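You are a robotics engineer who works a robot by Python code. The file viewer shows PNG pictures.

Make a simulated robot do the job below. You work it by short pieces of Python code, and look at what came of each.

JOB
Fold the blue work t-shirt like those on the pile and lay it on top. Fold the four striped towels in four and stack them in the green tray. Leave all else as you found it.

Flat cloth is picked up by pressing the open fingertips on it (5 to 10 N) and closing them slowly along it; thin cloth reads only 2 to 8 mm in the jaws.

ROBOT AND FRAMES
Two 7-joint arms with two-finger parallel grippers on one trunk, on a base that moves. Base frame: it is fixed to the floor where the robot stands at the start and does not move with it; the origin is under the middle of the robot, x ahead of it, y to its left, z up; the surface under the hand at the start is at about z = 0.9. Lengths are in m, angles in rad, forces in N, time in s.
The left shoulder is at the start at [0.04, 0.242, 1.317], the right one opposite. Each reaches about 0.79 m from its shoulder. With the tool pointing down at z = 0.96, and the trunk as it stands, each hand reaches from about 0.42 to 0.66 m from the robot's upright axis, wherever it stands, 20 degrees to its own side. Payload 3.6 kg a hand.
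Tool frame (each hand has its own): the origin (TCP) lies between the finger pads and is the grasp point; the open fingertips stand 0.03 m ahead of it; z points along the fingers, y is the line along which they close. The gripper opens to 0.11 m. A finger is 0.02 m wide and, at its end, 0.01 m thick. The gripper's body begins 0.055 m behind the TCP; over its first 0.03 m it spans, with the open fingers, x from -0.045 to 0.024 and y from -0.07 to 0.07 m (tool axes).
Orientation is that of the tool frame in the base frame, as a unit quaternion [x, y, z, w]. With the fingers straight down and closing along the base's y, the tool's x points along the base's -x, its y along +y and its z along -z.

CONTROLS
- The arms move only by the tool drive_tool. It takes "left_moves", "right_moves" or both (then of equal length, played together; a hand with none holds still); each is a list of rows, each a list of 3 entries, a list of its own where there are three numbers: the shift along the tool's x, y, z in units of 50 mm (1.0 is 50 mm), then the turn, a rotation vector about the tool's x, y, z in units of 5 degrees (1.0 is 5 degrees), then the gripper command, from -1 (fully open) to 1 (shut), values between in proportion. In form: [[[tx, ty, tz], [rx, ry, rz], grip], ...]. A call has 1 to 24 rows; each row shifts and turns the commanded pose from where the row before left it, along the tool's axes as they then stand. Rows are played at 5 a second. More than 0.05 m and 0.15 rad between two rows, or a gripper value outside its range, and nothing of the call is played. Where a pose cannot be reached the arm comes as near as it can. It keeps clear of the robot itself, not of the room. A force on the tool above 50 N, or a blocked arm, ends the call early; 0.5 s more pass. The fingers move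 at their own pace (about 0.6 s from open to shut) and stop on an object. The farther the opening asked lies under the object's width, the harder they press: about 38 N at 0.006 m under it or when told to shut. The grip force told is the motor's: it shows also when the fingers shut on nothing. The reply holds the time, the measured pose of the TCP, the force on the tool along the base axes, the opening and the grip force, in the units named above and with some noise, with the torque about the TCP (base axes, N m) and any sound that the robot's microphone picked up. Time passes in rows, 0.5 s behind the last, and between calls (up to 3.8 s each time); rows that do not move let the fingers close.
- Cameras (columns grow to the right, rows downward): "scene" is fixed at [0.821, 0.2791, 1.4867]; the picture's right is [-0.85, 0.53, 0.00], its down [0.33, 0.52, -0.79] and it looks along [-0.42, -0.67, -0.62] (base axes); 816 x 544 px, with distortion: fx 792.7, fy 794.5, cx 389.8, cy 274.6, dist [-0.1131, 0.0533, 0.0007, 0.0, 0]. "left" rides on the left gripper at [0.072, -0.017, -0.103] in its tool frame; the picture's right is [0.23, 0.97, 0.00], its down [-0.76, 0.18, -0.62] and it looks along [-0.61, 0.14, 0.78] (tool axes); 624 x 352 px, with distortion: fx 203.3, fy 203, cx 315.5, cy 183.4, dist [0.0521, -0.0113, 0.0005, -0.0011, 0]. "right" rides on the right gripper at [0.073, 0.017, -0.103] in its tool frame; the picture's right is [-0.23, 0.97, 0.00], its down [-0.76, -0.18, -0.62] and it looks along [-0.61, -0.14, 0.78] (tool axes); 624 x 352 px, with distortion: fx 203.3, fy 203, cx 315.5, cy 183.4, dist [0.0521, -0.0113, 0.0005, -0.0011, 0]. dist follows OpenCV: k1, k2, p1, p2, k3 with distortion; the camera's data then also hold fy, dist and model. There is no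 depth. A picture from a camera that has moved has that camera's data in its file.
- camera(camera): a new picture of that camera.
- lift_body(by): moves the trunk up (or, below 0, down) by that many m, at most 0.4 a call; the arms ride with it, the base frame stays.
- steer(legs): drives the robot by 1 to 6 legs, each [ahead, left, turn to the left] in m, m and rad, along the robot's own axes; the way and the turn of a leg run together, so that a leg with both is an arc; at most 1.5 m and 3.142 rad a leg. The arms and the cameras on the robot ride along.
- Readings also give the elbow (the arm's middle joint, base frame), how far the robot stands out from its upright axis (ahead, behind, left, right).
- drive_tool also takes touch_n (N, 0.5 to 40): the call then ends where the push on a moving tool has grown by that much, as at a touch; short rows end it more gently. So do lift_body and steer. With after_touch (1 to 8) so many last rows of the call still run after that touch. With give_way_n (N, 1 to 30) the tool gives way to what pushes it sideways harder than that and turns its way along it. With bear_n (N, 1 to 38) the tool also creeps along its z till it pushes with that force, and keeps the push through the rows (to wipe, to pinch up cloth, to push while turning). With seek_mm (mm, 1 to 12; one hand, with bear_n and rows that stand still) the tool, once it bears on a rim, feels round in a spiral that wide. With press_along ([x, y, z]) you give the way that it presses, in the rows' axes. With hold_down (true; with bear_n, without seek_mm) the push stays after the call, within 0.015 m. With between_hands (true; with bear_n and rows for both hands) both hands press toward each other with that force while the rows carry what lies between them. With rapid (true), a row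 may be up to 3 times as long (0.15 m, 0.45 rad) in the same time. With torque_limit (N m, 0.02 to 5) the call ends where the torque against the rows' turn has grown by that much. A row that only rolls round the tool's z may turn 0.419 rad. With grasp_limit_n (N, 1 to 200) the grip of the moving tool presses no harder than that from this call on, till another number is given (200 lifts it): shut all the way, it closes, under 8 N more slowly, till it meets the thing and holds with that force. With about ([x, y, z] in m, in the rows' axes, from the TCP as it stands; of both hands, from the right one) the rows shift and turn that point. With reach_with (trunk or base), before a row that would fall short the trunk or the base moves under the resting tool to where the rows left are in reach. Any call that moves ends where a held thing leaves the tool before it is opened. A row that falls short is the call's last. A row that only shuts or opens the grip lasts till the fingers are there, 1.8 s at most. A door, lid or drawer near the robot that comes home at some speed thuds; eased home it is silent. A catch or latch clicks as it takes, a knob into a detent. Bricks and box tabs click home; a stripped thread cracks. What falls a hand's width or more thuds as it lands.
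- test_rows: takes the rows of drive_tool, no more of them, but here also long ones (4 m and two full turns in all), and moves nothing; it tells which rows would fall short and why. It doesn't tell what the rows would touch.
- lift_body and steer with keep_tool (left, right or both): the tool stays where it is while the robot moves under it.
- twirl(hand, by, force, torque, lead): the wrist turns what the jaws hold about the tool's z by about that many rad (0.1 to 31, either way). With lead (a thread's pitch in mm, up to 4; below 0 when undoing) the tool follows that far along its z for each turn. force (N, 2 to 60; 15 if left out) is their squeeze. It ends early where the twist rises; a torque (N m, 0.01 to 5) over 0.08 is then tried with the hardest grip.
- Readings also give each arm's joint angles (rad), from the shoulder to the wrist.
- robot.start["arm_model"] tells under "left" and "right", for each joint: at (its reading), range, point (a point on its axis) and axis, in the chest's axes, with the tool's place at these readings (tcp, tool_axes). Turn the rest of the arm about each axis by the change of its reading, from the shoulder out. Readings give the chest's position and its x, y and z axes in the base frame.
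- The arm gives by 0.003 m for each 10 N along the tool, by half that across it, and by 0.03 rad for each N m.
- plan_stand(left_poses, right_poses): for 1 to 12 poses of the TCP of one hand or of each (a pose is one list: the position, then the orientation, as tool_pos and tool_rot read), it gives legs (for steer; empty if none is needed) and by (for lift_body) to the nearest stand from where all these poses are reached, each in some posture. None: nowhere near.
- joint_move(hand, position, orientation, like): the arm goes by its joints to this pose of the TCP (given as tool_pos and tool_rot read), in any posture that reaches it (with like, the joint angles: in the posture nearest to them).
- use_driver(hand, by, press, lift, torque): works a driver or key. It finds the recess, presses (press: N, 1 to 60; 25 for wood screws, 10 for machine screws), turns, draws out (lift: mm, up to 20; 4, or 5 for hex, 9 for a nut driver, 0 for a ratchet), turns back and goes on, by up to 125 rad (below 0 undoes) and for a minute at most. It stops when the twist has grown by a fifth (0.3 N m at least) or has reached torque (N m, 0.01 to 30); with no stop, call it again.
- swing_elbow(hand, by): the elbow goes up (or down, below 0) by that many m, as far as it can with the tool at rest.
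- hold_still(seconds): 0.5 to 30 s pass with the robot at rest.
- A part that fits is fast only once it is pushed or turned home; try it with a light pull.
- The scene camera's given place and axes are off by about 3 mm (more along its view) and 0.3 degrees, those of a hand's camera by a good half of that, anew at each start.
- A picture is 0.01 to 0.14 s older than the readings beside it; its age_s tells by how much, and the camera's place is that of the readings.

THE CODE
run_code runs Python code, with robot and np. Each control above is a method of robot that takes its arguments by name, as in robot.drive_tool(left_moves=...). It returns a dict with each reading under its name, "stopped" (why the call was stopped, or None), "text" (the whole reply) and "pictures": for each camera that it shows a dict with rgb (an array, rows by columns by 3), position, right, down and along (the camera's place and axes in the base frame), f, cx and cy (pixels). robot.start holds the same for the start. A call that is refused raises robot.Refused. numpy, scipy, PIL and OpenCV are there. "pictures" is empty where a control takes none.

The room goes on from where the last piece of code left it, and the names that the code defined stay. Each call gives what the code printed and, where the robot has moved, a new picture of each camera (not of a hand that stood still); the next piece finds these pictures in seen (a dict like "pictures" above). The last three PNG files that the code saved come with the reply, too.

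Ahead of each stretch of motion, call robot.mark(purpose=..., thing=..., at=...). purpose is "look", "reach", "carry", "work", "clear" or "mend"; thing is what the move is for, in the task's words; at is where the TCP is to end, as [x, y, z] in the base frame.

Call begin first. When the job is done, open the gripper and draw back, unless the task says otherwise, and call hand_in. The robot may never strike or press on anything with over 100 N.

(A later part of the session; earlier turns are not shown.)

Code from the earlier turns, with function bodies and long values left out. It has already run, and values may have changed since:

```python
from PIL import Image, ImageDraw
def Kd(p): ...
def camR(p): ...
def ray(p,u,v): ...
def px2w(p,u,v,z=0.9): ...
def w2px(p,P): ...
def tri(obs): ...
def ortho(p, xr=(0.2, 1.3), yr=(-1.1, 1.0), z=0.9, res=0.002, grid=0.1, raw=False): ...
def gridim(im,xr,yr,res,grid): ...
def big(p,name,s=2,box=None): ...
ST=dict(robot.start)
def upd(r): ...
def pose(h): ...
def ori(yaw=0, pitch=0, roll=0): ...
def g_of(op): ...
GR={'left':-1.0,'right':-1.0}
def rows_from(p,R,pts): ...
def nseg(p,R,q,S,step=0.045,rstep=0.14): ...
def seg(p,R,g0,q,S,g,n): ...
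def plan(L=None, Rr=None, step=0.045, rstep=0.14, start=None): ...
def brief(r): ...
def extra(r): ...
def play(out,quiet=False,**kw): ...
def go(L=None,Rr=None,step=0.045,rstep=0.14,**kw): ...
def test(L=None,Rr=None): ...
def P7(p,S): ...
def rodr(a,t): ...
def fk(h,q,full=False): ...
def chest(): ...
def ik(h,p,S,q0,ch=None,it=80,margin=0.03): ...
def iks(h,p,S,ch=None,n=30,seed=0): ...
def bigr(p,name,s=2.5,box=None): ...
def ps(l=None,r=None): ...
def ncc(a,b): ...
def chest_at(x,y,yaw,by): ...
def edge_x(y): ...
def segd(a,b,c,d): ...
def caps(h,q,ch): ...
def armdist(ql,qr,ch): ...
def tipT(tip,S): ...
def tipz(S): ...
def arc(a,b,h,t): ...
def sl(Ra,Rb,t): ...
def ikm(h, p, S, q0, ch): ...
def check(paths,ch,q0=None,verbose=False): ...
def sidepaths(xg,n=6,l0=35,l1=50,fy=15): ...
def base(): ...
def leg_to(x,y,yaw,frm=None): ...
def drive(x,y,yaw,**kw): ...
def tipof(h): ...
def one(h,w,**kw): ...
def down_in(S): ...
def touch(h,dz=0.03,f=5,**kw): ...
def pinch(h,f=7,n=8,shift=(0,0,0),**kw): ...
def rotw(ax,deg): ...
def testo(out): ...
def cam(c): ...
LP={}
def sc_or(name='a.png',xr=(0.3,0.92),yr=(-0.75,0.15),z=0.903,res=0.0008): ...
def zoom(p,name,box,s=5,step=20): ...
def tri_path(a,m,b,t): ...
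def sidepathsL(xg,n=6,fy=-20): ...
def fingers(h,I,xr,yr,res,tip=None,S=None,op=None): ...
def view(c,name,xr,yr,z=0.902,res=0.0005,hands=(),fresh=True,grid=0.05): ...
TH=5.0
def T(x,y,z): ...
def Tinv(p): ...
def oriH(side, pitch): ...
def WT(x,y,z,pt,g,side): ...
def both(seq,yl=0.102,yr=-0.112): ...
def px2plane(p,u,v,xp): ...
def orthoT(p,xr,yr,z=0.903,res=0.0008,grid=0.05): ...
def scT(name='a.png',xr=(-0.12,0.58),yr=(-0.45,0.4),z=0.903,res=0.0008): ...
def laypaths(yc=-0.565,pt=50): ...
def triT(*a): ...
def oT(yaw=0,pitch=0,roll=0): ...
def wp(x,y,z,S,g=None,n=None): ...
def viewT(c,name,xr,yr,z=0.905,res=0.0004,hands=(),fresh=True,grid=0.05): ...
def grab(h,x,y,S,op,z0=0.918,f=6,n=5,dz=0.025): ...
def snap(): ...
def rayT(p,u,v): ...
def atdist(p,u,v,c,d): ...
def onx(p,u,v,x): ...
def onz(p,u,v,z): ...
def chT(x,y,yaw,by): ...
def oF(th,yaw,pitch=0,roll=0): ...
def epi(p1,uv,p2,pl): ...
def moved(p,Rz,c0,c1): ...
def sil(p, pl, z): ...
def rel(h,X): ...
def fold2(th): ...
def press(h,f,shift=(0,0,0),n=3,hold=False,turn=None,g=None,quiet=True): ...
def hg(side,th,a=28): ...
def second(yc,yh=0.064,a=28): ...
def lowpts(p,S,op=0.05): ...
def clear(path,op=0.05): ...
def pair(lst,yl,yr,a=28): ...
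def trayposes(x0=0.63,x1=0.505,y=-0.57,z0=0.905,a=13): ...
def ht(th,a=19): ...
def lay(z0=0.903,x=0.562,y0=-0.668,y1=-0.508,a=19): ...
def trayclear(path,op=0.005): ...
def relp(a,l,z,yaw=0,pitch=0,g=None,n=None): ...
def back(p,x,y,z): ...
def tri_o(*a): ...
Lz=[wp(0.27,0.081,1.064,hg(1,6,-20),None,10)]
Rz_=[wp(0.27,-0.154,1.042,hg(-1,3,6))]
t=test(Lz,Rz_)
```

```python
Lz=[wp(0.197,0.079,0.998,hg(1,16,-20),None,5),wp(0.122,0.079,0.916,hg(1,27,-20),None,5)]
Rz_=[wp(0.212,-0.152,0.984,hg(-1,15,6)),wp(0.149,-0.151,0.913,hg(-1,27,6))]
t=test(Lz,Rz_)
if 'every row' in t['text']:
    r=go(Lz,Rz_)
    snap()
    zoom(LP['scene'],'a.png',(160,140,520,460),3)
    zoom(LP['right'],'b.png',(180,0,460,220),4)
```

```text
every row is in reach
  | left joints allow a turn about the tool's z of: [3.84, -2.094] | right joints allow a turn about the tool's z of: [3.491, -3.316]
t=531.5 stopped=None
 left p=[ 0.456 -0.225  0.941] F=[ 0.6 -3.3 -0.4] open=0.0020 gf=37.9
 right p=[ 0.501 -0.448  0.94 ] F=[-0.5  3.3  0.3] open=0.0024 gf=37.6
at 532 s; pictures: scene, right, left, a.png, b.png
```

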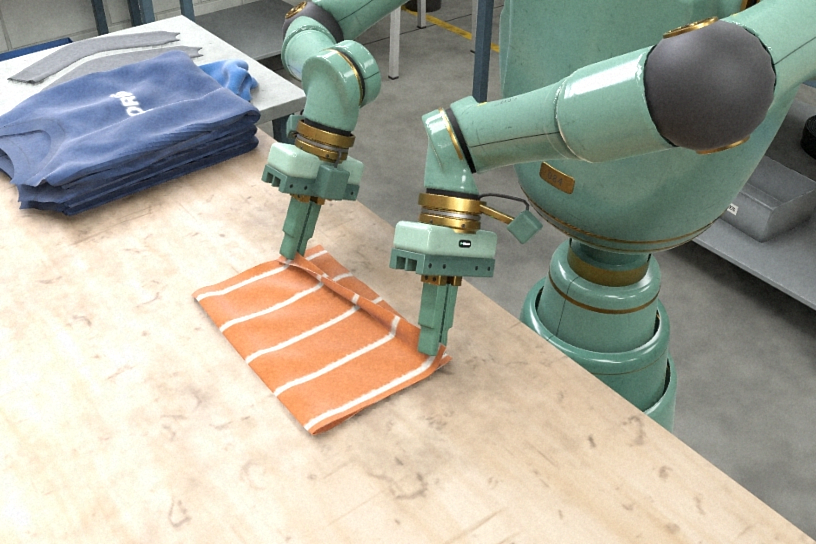

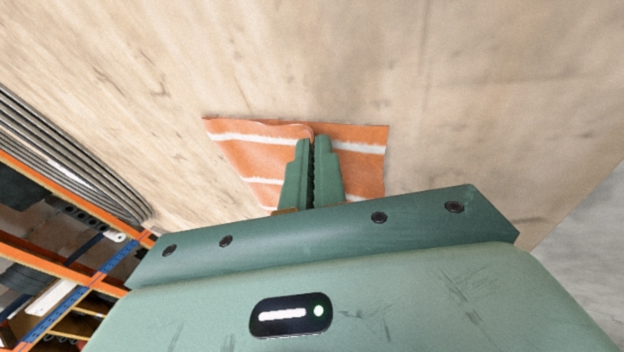

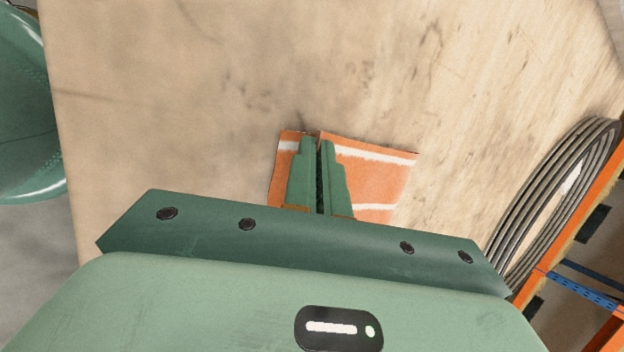

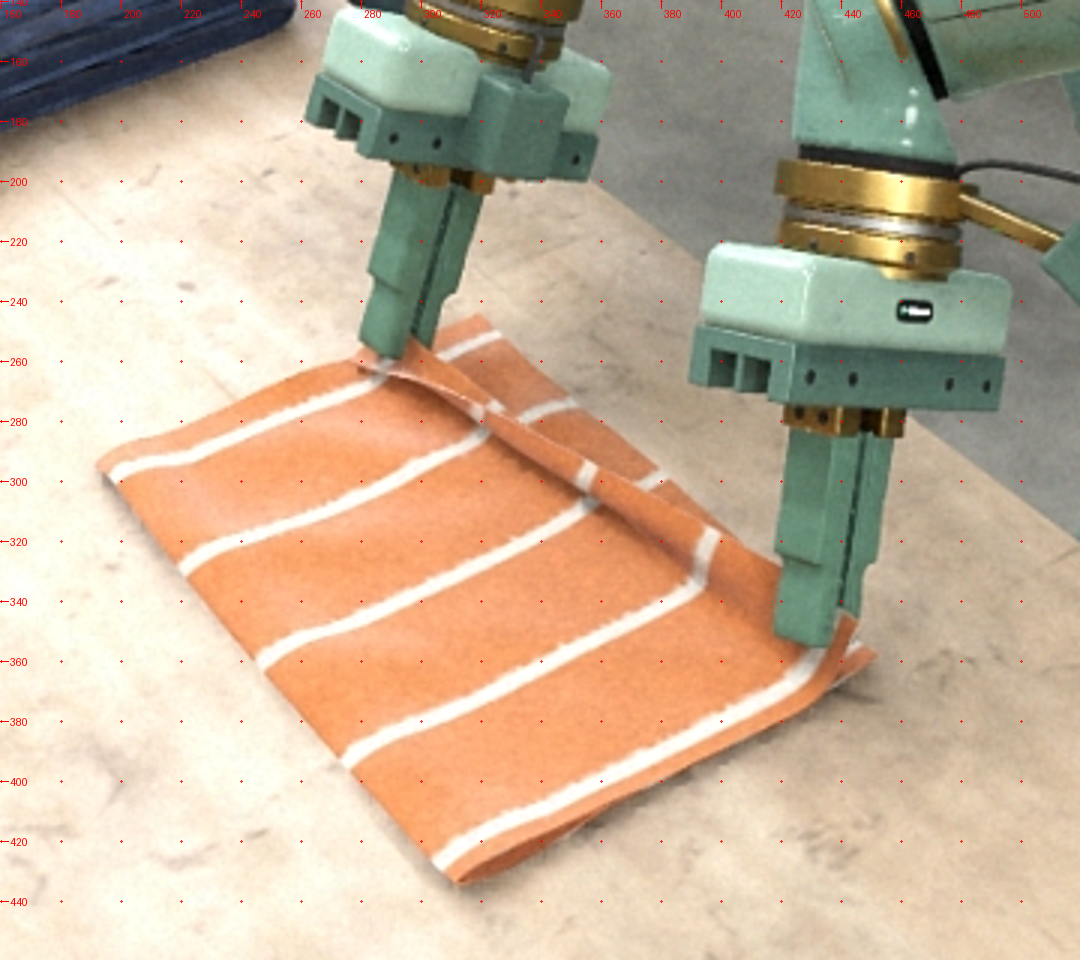

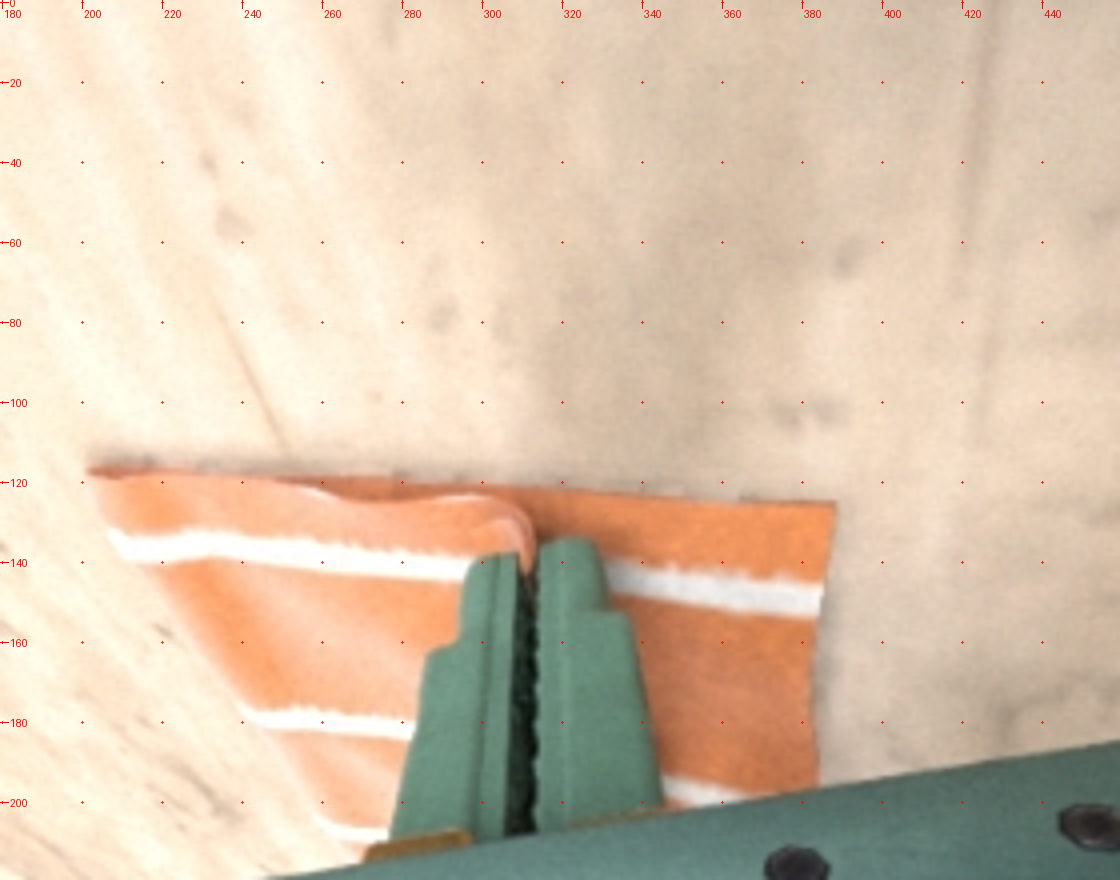

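```python
Lz=[wp(0.120,0.077,0.916,hg(1,25,-20),g_of(0.016),2),wp(0.075,0.077,0.916,hg(1,15,-15),None,4),wp(0.07,0.09,0.97,hg(1,10,-5),None,2),wp(0.09,0.20,1.04,hg(1,0,20),g_of(0.048))]
Rz_=[wp(0.146,-0.150,0.914,hg(-1,22,6),g_of(0.022),2),wp(0.078,-0.150,0.913,hg(-1,10,6),g_of(0.018),4),wp(0.08,-0.145,0.97,hg(-1,5,6)),wp(0.17,-0.06,1.0,oT(180,0),g_of(0.095))]
t=test(Lz,Rz_)
if 'every row' in t['text']:
    robot.mark(purpose='clear',thing='orange towel',at=[float(v) for v in Rz_[-1][0]])
    r=go(Lz,Rz_,rstep=0.148)
    snap()
    zoom(LP['scene'],'a.png',(160,140,520,460),3)
    viewT('right','b.png',(0.04,0.34),(-0.22,0.14),0.905,0.0004,('right',),fresh=False)
```

```text
every row is in reach
  | left joints allow a turn about the tool's z of: [2.793, -3.665] | right joints allow a turn about the tool's z of: [4.887, -2.094]
t=535.9 stopped=None
 left p=[ 0.424 -0.088  1.069] F=[ 0.1  0.  -0.9] open=0.0479 gf=0.1
 right p=[ 0.529 -0.351  1.029] F=[-0.5  0.1  0.2] open=0.0953 gf=0.2
at 536 s; pictures: scene, right, left, a.png, b.png
```

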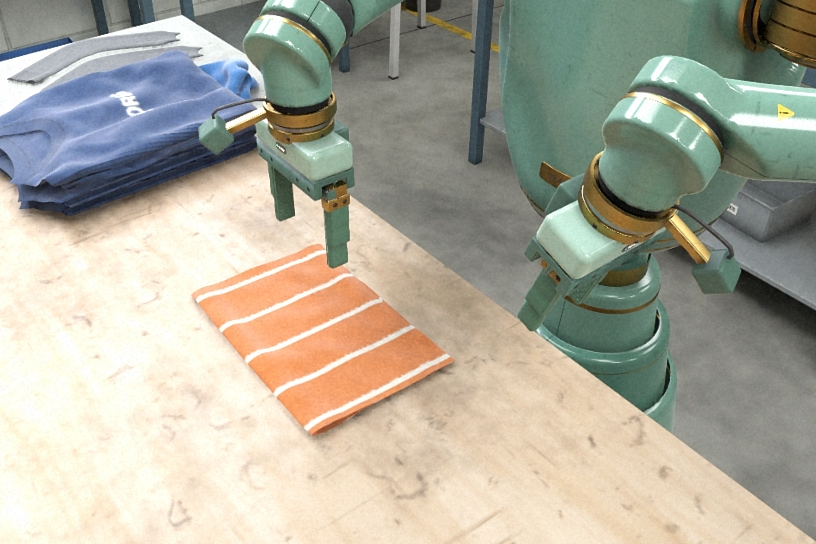

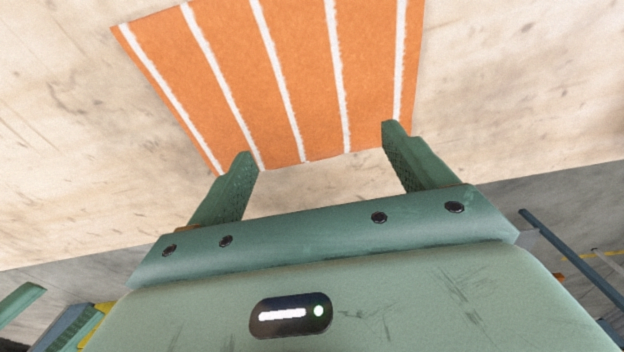

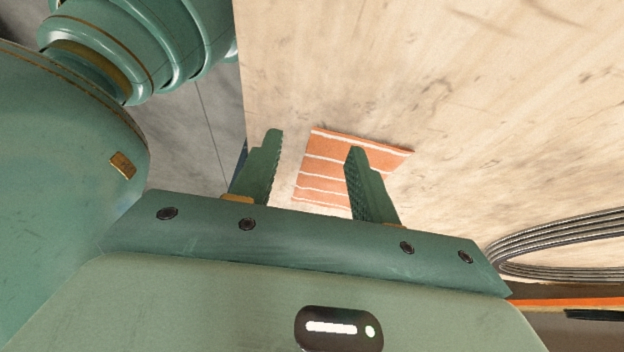

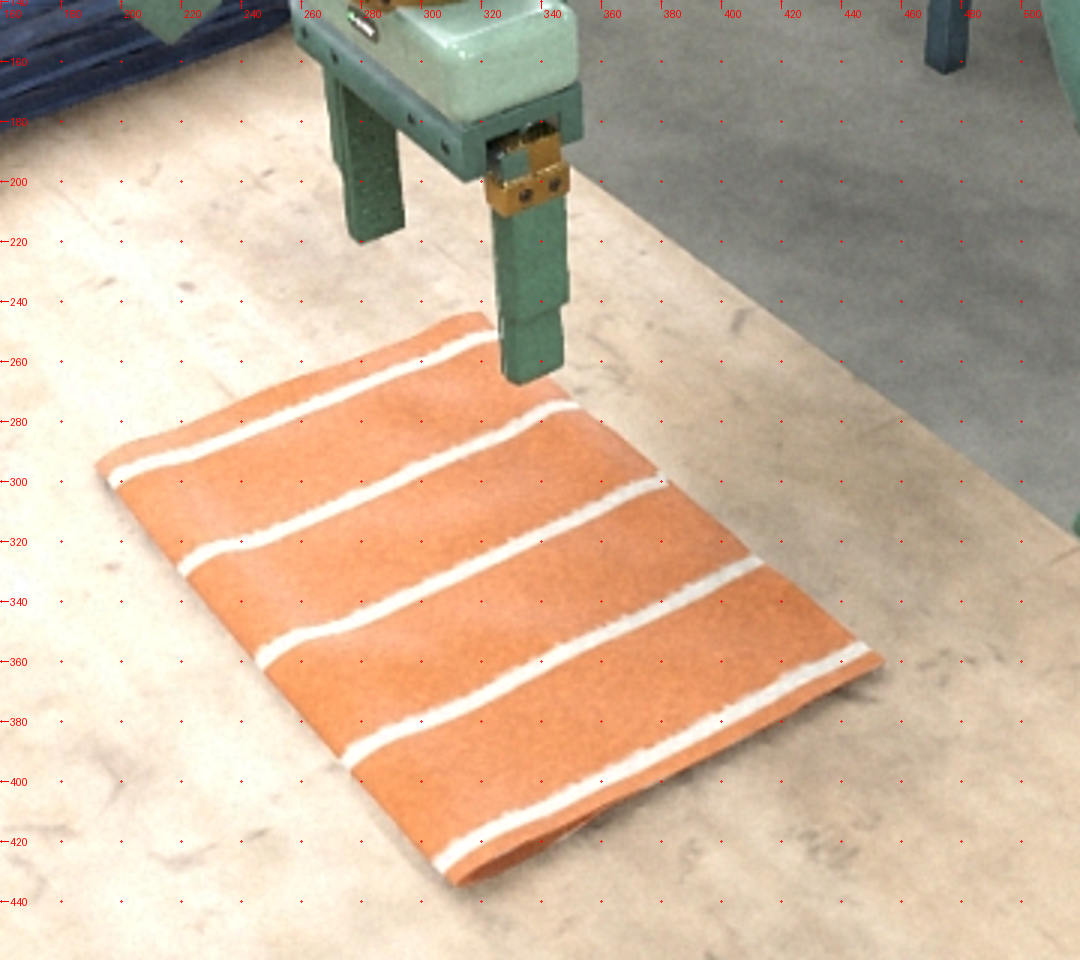

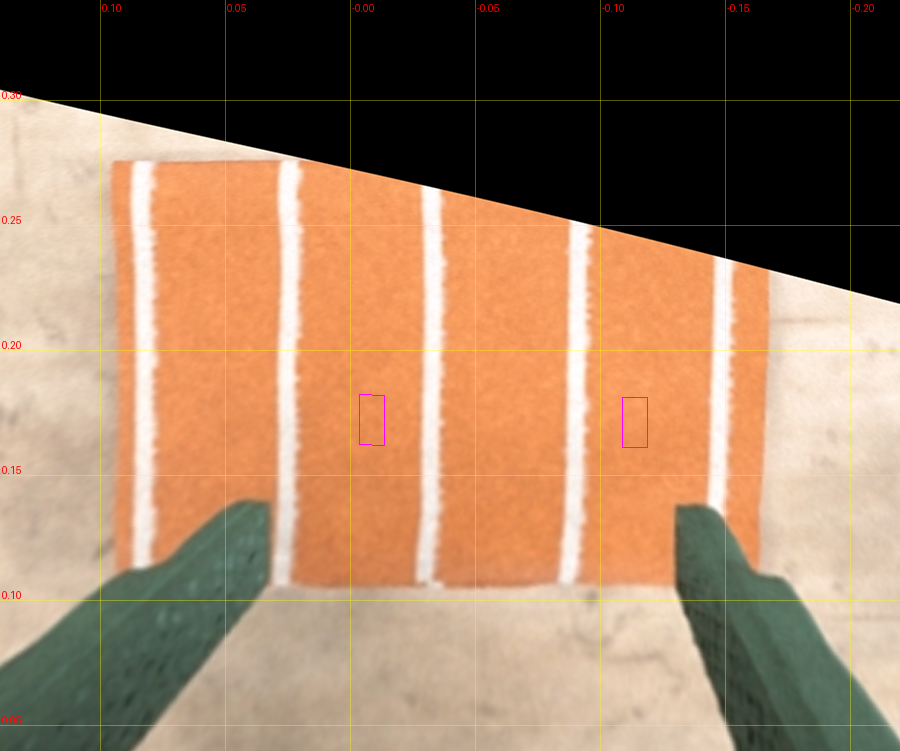

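```python
scT('/tmp/a.png',(-0.1,0.75),(-0.8,0.4),0.905,0.0015)
```

```text
at 536 s; pictures: a.png
```

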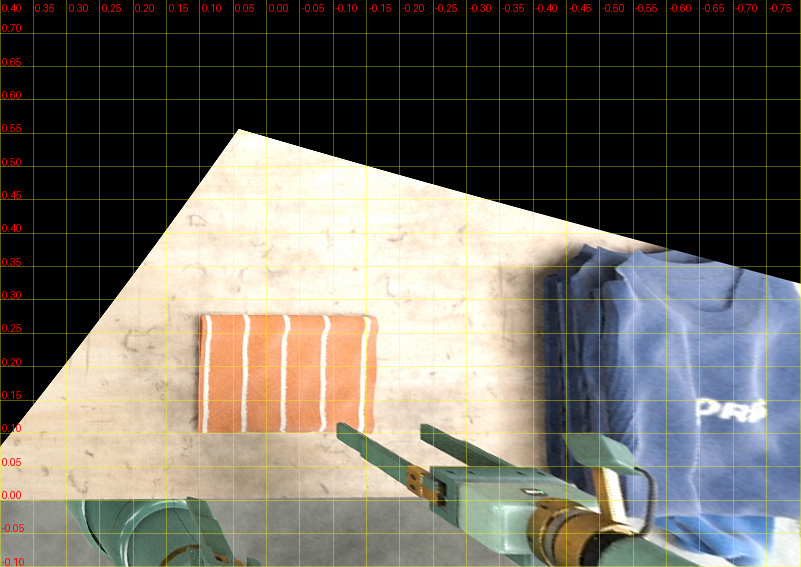

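```python
print(tipof('right'),tipof('left'),GR,base())
```

```text
[ 0.529 -0.351  0.999] [ 0.425 -0.098  1.04 ] {'left': np.float64(0.1272727272727272), 'right': np.float64(-0.7272727272727272)} [ 0.012 -0.382  0.077]
at 536 s; pictures: none, as the robot has not moved
```

```python
robot.mark(purpose='reach',thing='orange striped towel',at=list(tipT(T(0.191,-0.036,0.905),oT(180,0))))
one('right',[wp(0.188,-0.04,0.94,oT(180,0)),wp(0.191,-0.036,0.916,oT(180,0))])
touch('right',0.018,2.5)
print(Tinv(tipof('right')))
p,S=pose('right');z=Tinv(tipof('right'))[2]
test(Rr=[wp(0.107,-0.04,z,oT(90,0))])
viewT('right','/tmp/a.png',(0.05,0.35),(-0.22,0.15),0.906,0.0005,hands=('right',))
```

```text
| right joints allow a turn about the tool's z of: [4.538, -1.396]
t=537.1 stopped=None
 left p=[ 0.424 -0.088  1.069] F=[-0.1  0.2 -0.8] open=0.0479 gf=0.0
 right p=[ 0.546 -0.324  0.946] F=[-0.3  0.2  0.4] open=0.0953 gf=0.0
  | right joints allow a turn about the tool's z of: [4.538, -1.396] | stopped in row 3 (right hand): the force on the tool changed by as much as was asked; the commanded pose now lies on the row's line, as far along as the tool got
t=538.5 stopped=stopped in row 3 (right hand): the force on the tool changed by as much as was asked; the commanded pose now lies on the row's line, as far along as the tool got
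 left p=[ 0.424 -0.088  1.069] F=[-0.1  0.1 -0.6] open=0.0479 gf=0.1
 right p=[ 0.546 -0.324  0.933] F=[ 0.1 -0.1  1.4] open=0.0953 gf=0.0
[ 0.191 -0.036  0.903]
every row is in reach
at 539 s; pictures: scene, right, a.png
```

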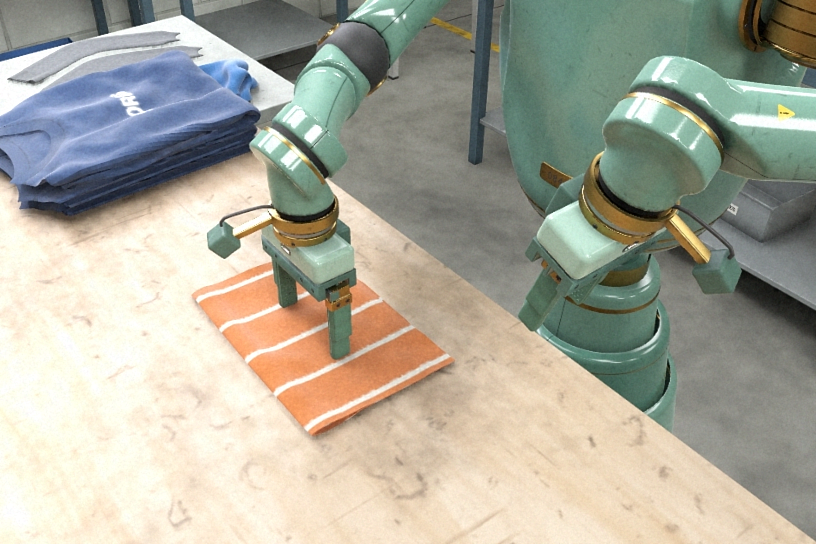

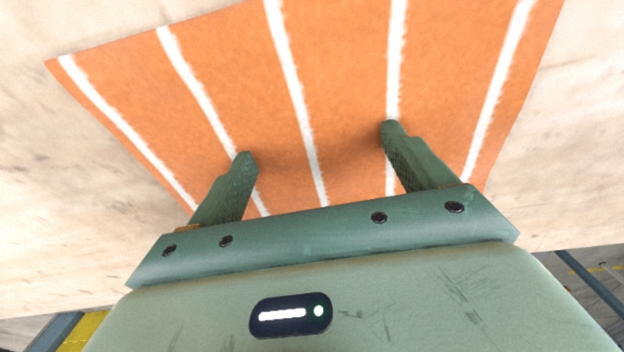

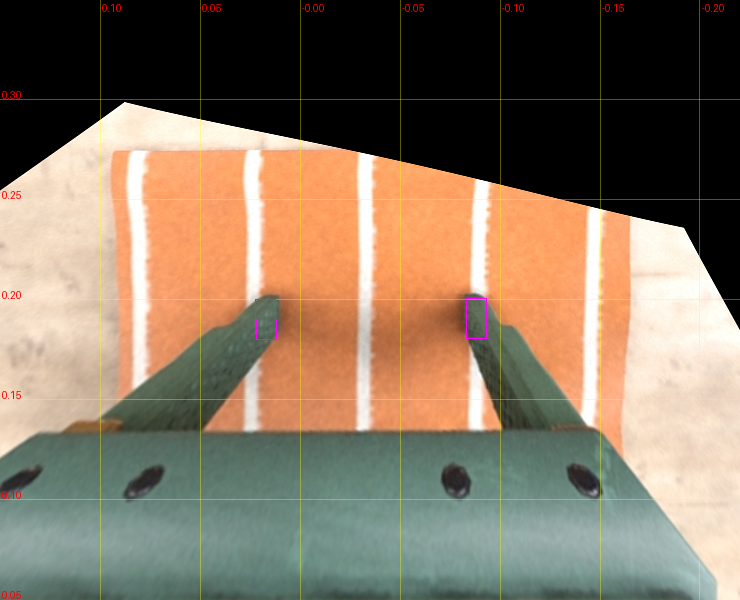

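```python
r=upd(robot.camera(camera='scene'))
print(Tinv(tipof('right')),r.get('clock'))
z=Tinv(tipof('right'))[2]
robot.mark(purpose='work',thing='orange striped towel',at=list(tipT(T(0.107,-0.04,z),oT(88,0))))
r=one('right',[wp(0.107,-0.04,z,oT(88,0),None,16)],bear_n=4,press_along=[0,0,1])
print(Tinv(tipof('right')))
scT('/tmp/a.png',(-0.1,0.35),(-0.25,0.2),0.905,0.0006)
viewT('right','/tmp/b.png',(-0.08,0.3),(-0.2,0.12),0.906,0.0005,hands=('right',))
```

```text
[ 0.191 -0.036  0.903] None
  | right joints allow a turn about the tool's z of: [2.618, -3.491]
t=542.2 stopped=None
 left p=[ 0.424 -0.088  1.069] F=[ 0.1  0.3 -1. ] open=0.0479 gf=0.1
 right p=[ 0.464 -0.335  0.933] F=[0.4 0.6 4.1] open=0.0953 gf=0.3
[ 0.108 -0.039  0.903]
at 542 s; pictures: scene, right, a.png, b.png
```

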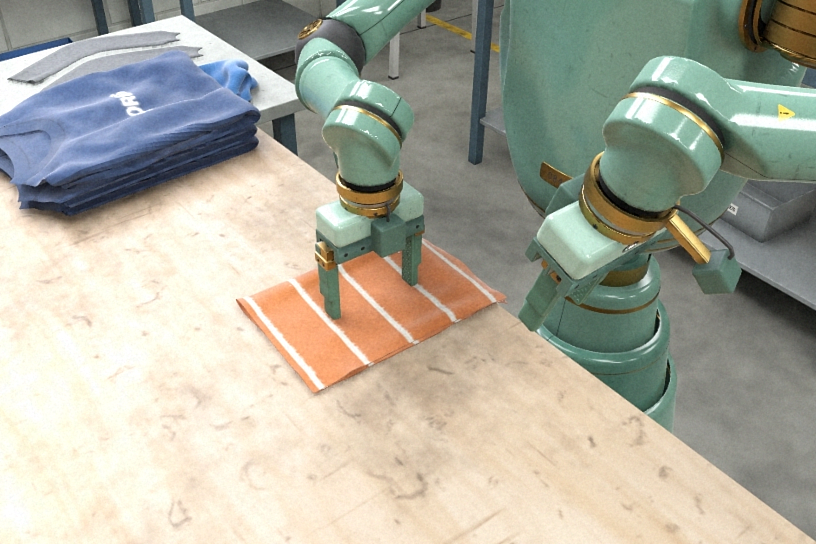

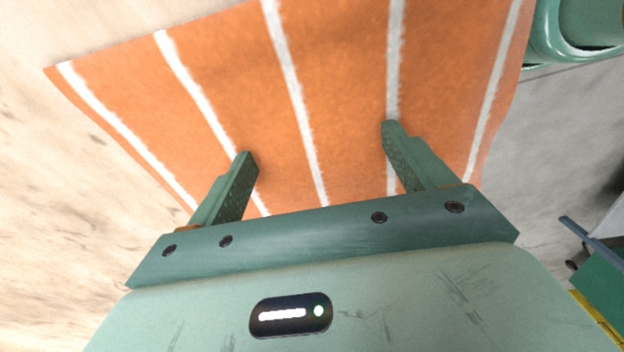

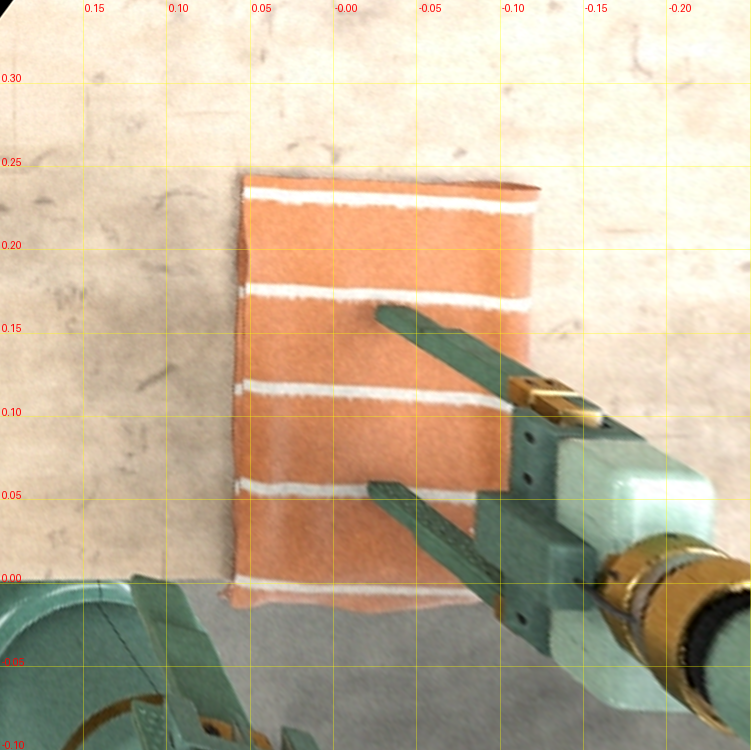

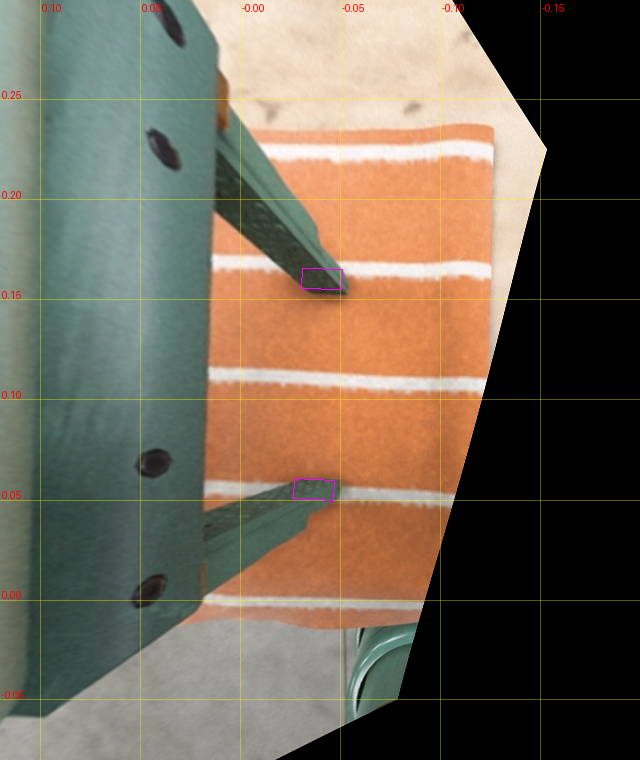

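```python
snap()
Image.fromarray(LP['left']['rgb']).resize((1248,704),Image.LANCZOS).save('/tmp/a.png')
Image.fromarray(LP['scene']['rgb'][220:400,380:560]).resize((900,900),Image.LANCZOS).save('/tmp/b.png')
viewT('left','/tmp/c.png',(-0.08,0.3),(-0.2,0.12),0.903,0.0005,fresh=False)
```

```text
at 542 s; pictures: a.png, b.png, c.png
```

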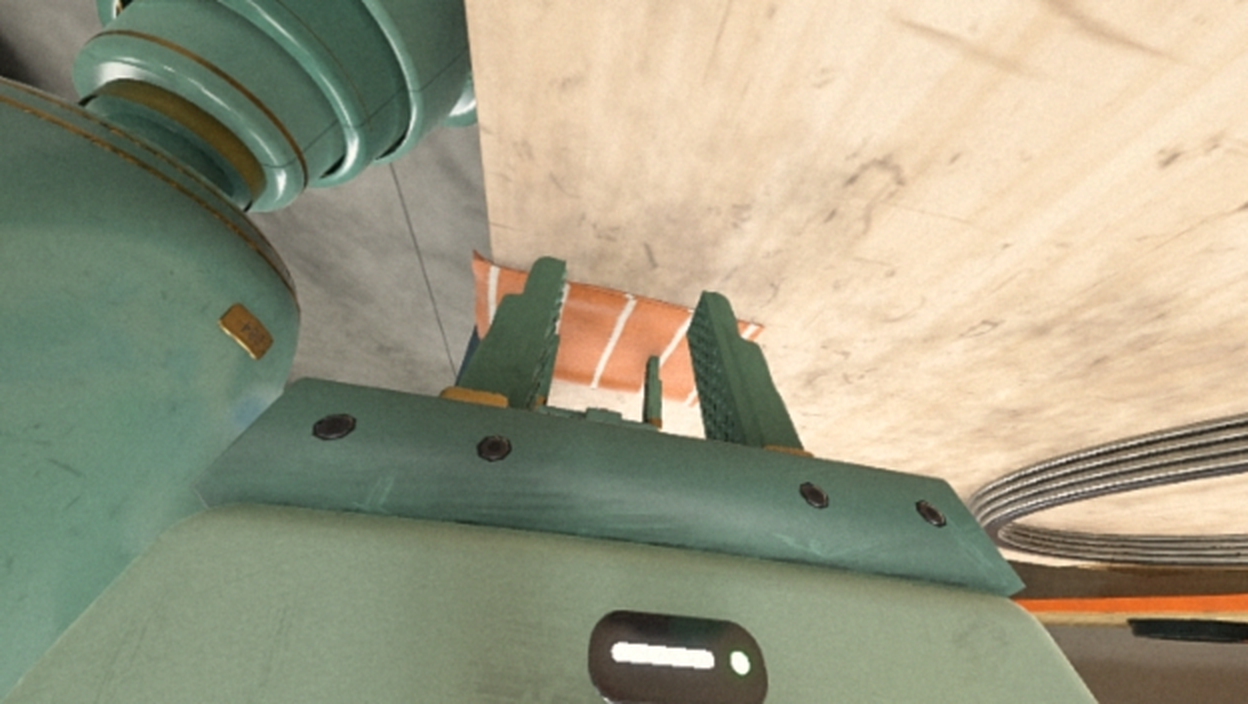

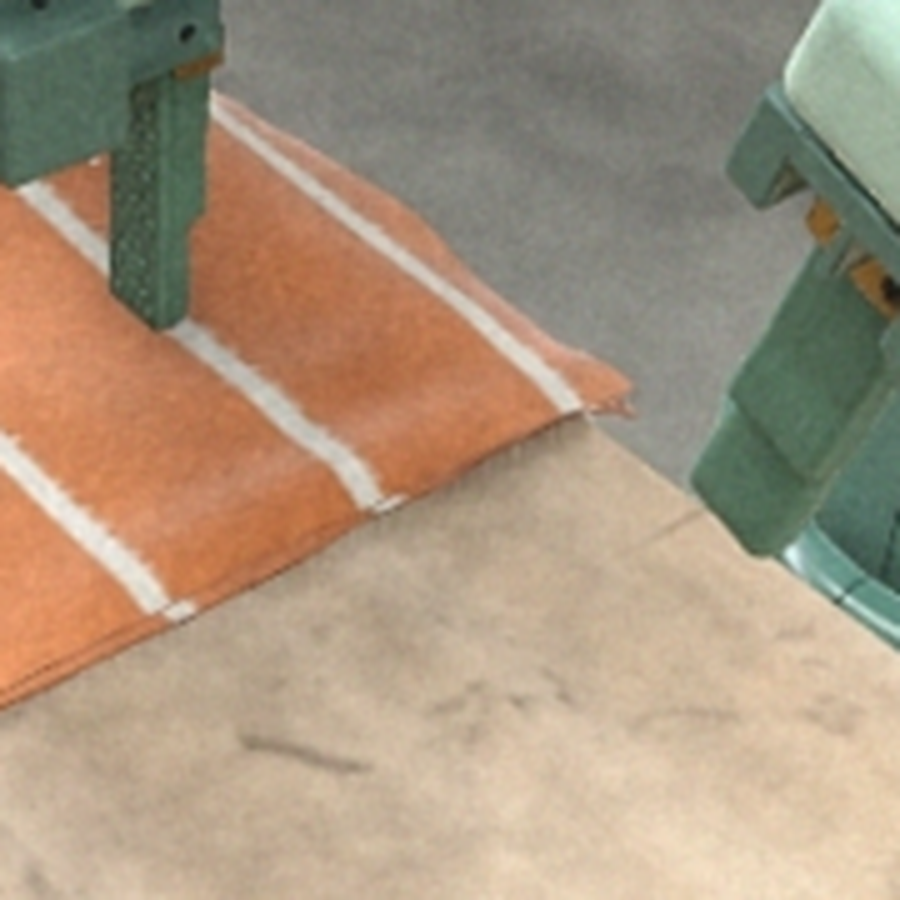

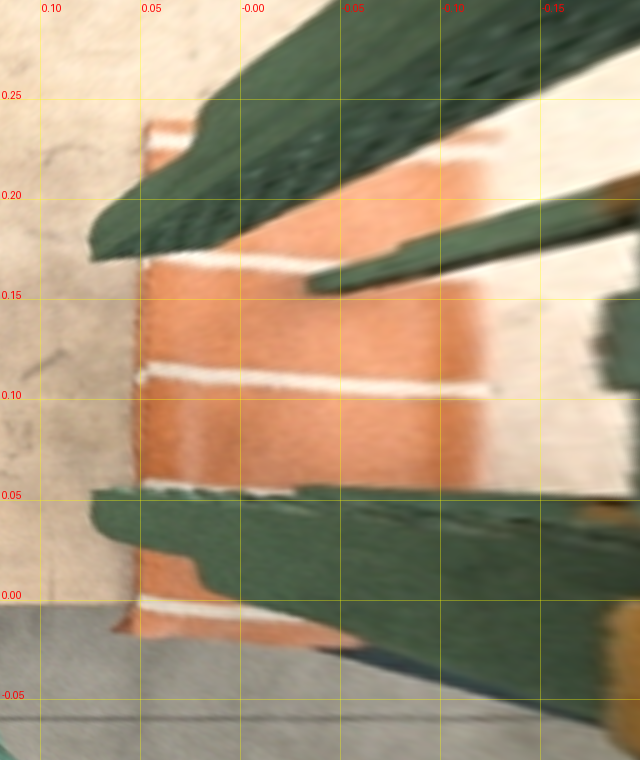

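```python
z=Tinv(tipof('right'))[2]
r=one('right',[wp(0.099,-0.04,z,oT(90,0),None,3)],bear_n=4,press_along=[0,0,1])
robot.mark(purpose='clear',thing='orange striped towel',at=list(tipT(T(0.09,-0.05,0.96),oT(90,0))))
one('right',[wp(0.099,-0.04,0.925,oT(90,0)),wp(0.09,-0.055,0.965,oT(90,0))])
robot.mark(purpose='reach',thing='orange striped towel',at=list(T(-0.04,-0.04,0.9)))
b=T(-0.465,-0.045,0.9);drive(b[0],b[1],TH)
print(Tinv(tipof('right')),Tinv(tipof('left')),Tinv(np.r_[base()[:2],0]))
scT('/tmp/a.png',(-0.1,0.35),(-0.25,0.2),0.905,0.0006)
viewT('right','/tmp/b.png',(-0.08,0.3),(-0.2,0.12),0.904,0.0005)
viewT('left','/tmp/c.png',(-0.08,0.3),(-0.2,0.12),0.904,0.0005)
```

```text
| right joints allow a turn about the tool's z of: [2.618, -3.665]
t=543.4 stopped=None
 left p=[ 0.424 -0.088  1.069] F=[-0.1  0.2 -1. ] open=0.0479 gf=0.0
 right p=[ 0.455 -0.336  0.933] F=[1.  0.5 4.2] open=0.0953 gf=0.2
  | right joints allow a turn about the tool's z of: [3.316, -3.84]
t=544.4 stopped=None
 left p=[ 0.424 -0.088  1.069] F=[ 0.1  0.3 -0.9] open=0.0479 gf=0.0
 right p=[ 0.447 -0.353  0.993] F=[-0.5  0.4  0.3] open=0.0953 gf=0.0
t=546.0 stopped=None
 left p=[ 0.3   -0.093  1.069] F=[-0.3  0.4 -0.8] open=0.0479 gf=0.1
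 right p=[ 0.327 -0.357  0.994] F=[-0.6  0.1  0.1] open=0.0953 gf=0.1
 base [-0.107 -0.392] 5.2
[-0.031 -0.05   0.964] [-0.034  0.205  1.041] [-0.466 -0.046  0.   ]
at 546 s; pictures: scene, right, left, a.png, b.png, c.png
```

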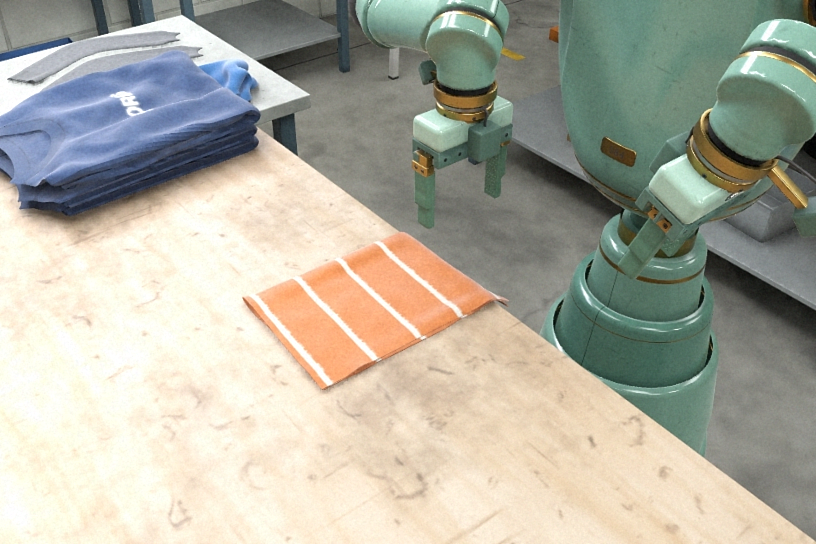

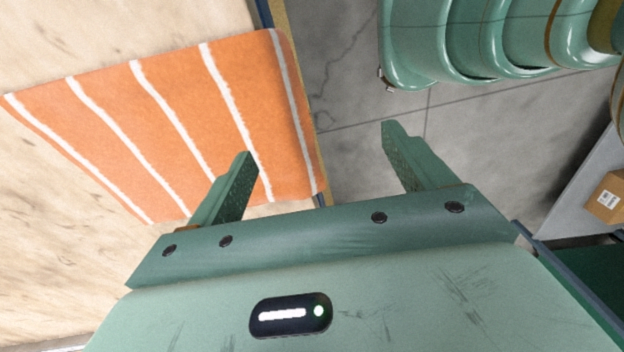

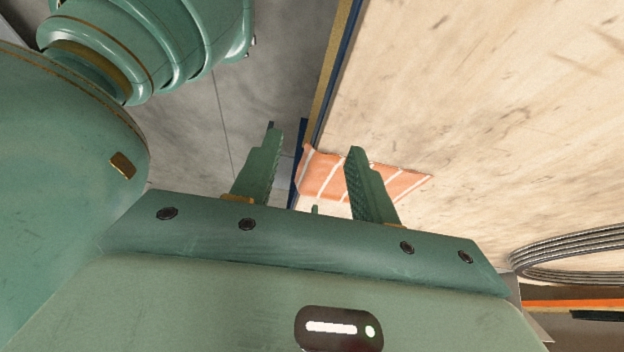

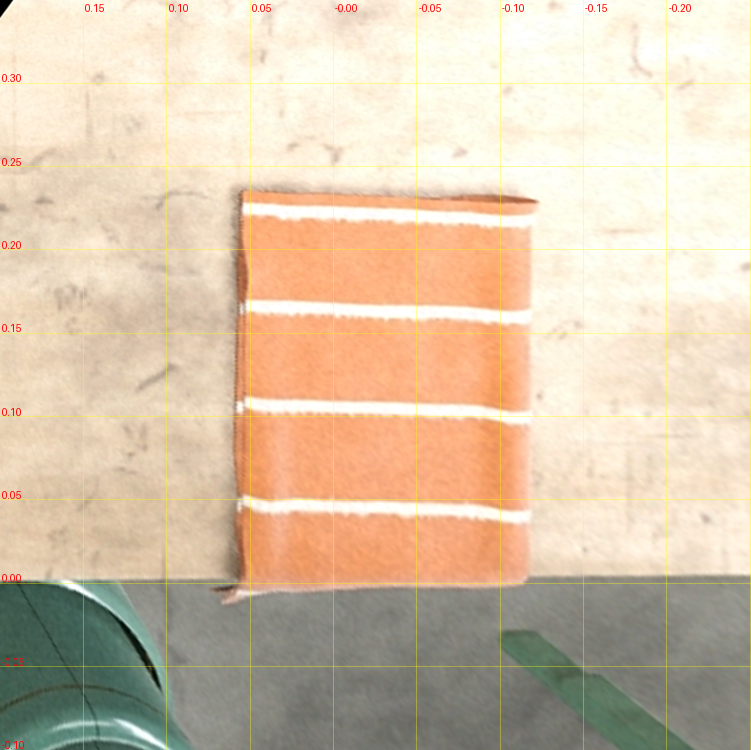

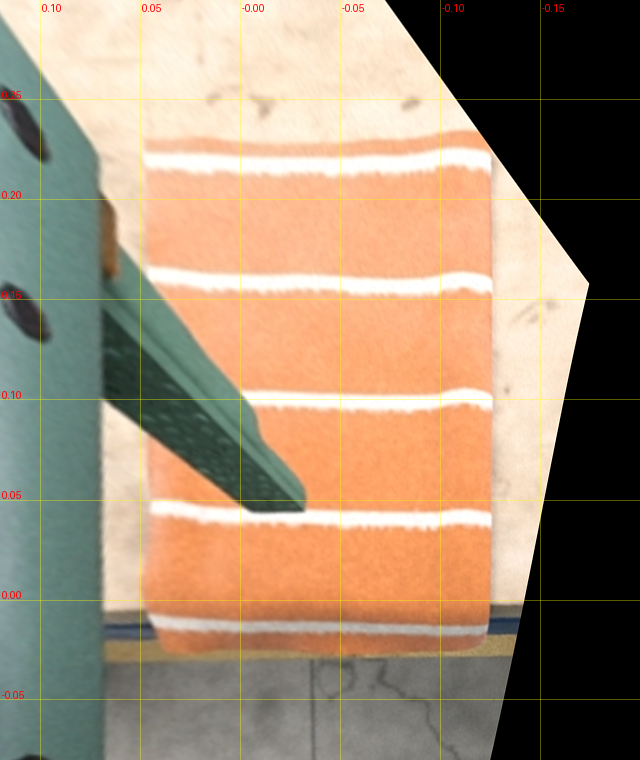

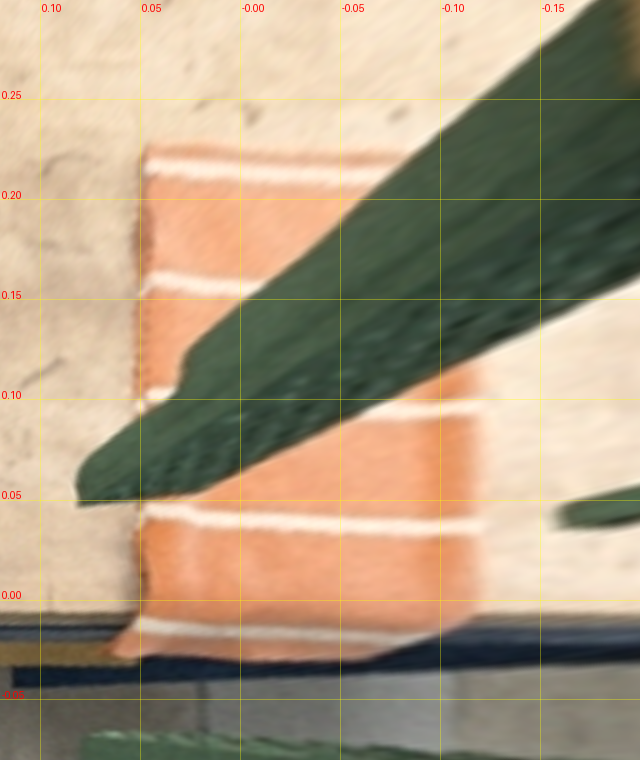

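```python
yc=-0.038
L=[wp(-0.055,0.125,0.97,hg(1,45,24),g_of(0.045)),wp(-0.068,yc+0.097,0.902,hg(1,86),g_of(0.045))]
Rr=[wp(-0.058,-0.105,0.95,hg(-1,45,16),g_of(0.06)),wp(-0.068,yc-0.097,0.902,hg(-1,86),g_of(0.05))]
out=plan(L,Rr)
print(check(out,chT(-0.466,-0.046,0,-0.085),{h:ST[h+'_joints'] for h in('left','right')} if 'left_joints' in ST else None))
test(L,Rr)
print([k for k in ST])
```

```text
({'left': 0.0122, 'right': 0.0002}, 0.153, 1.054, 0.03)
every row is in reach
['stopped', 'text', 'clock', 'left_tool_pos', 'left_tool_rot', 'left_wrist_force', 'left_moment', 'left_opening', 'left_grip_force', 'left_joint angles', 'left_elbow', 'right_tool_pos', 'right_tool_rot', 'right_wrist_force', 'right_moment', 'right_opening', 'right_grip_force', 'right_joint angles', 'right_elbow', 'trunk travel left (down, up)', 'robot x, y, heading', 'stands out', 'chest position', 'chest axes', 'pictures', 'arm_model', "left joints allow a turn about the tool's z of", "right joints allow a turn about the tool's z of", 'stopped in row 4 (left hand)', 'left_mean force', 'right_mean force', 'stopped in row 4 (right hand)', 'cut short', 'stopped in row 3 (right hand)', 'stopped in row 3 (left hand)', 'stopped in row 5 (left hand)', 'stopped in row 5 (right hand)', 'left_still pressing with', 'right_still pressing with', 'taken']
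at 546 s; pictures: scene
```

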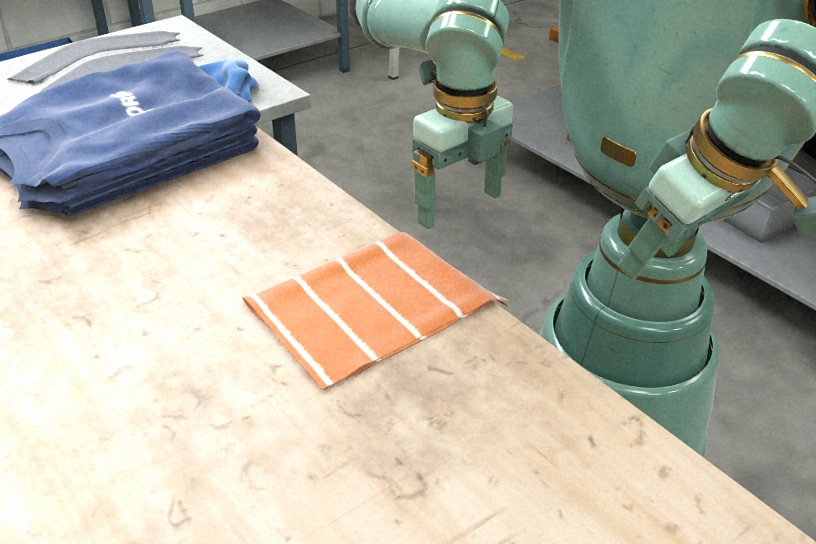

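```python
robot.mark(purpose='reach',thing='orange striped towel',at=list(L[-1][0]))
PR0=dict(right=LP['right'],left=LP['left'],scene=LP['scene'])
go(L,Rr)
print(Tinv(tipof('left')),Tinv(tipof('right')))
snap()
zoom(LP['left'],'/tmp/a.png',(200,60,440,240),4)
zoom(LP['right'],'/tmp/b.png',(200,60,440,240),4)
```

```text
| left joints allow a turn about the tool's z of: [4.189, -5.76] | right joints allow a turn about the tool's z of: [5.76, -4.363]
t=548.9 stopped=None
 left p=[ 0.254 -0.241  0.903] F=[-0.7  0.6 -0.9] open=0.0449 gf=0.2
 right p=[ 0.272 -0.462  0.903] F=[ 0.3 -0.4  0.2] open=0.0503 gf=0.1
[-0.067  0.059  0.902] [-0.068 -0.135  0.901]
at 549 s; pictures: scene, right, left, a.png, b.png
```

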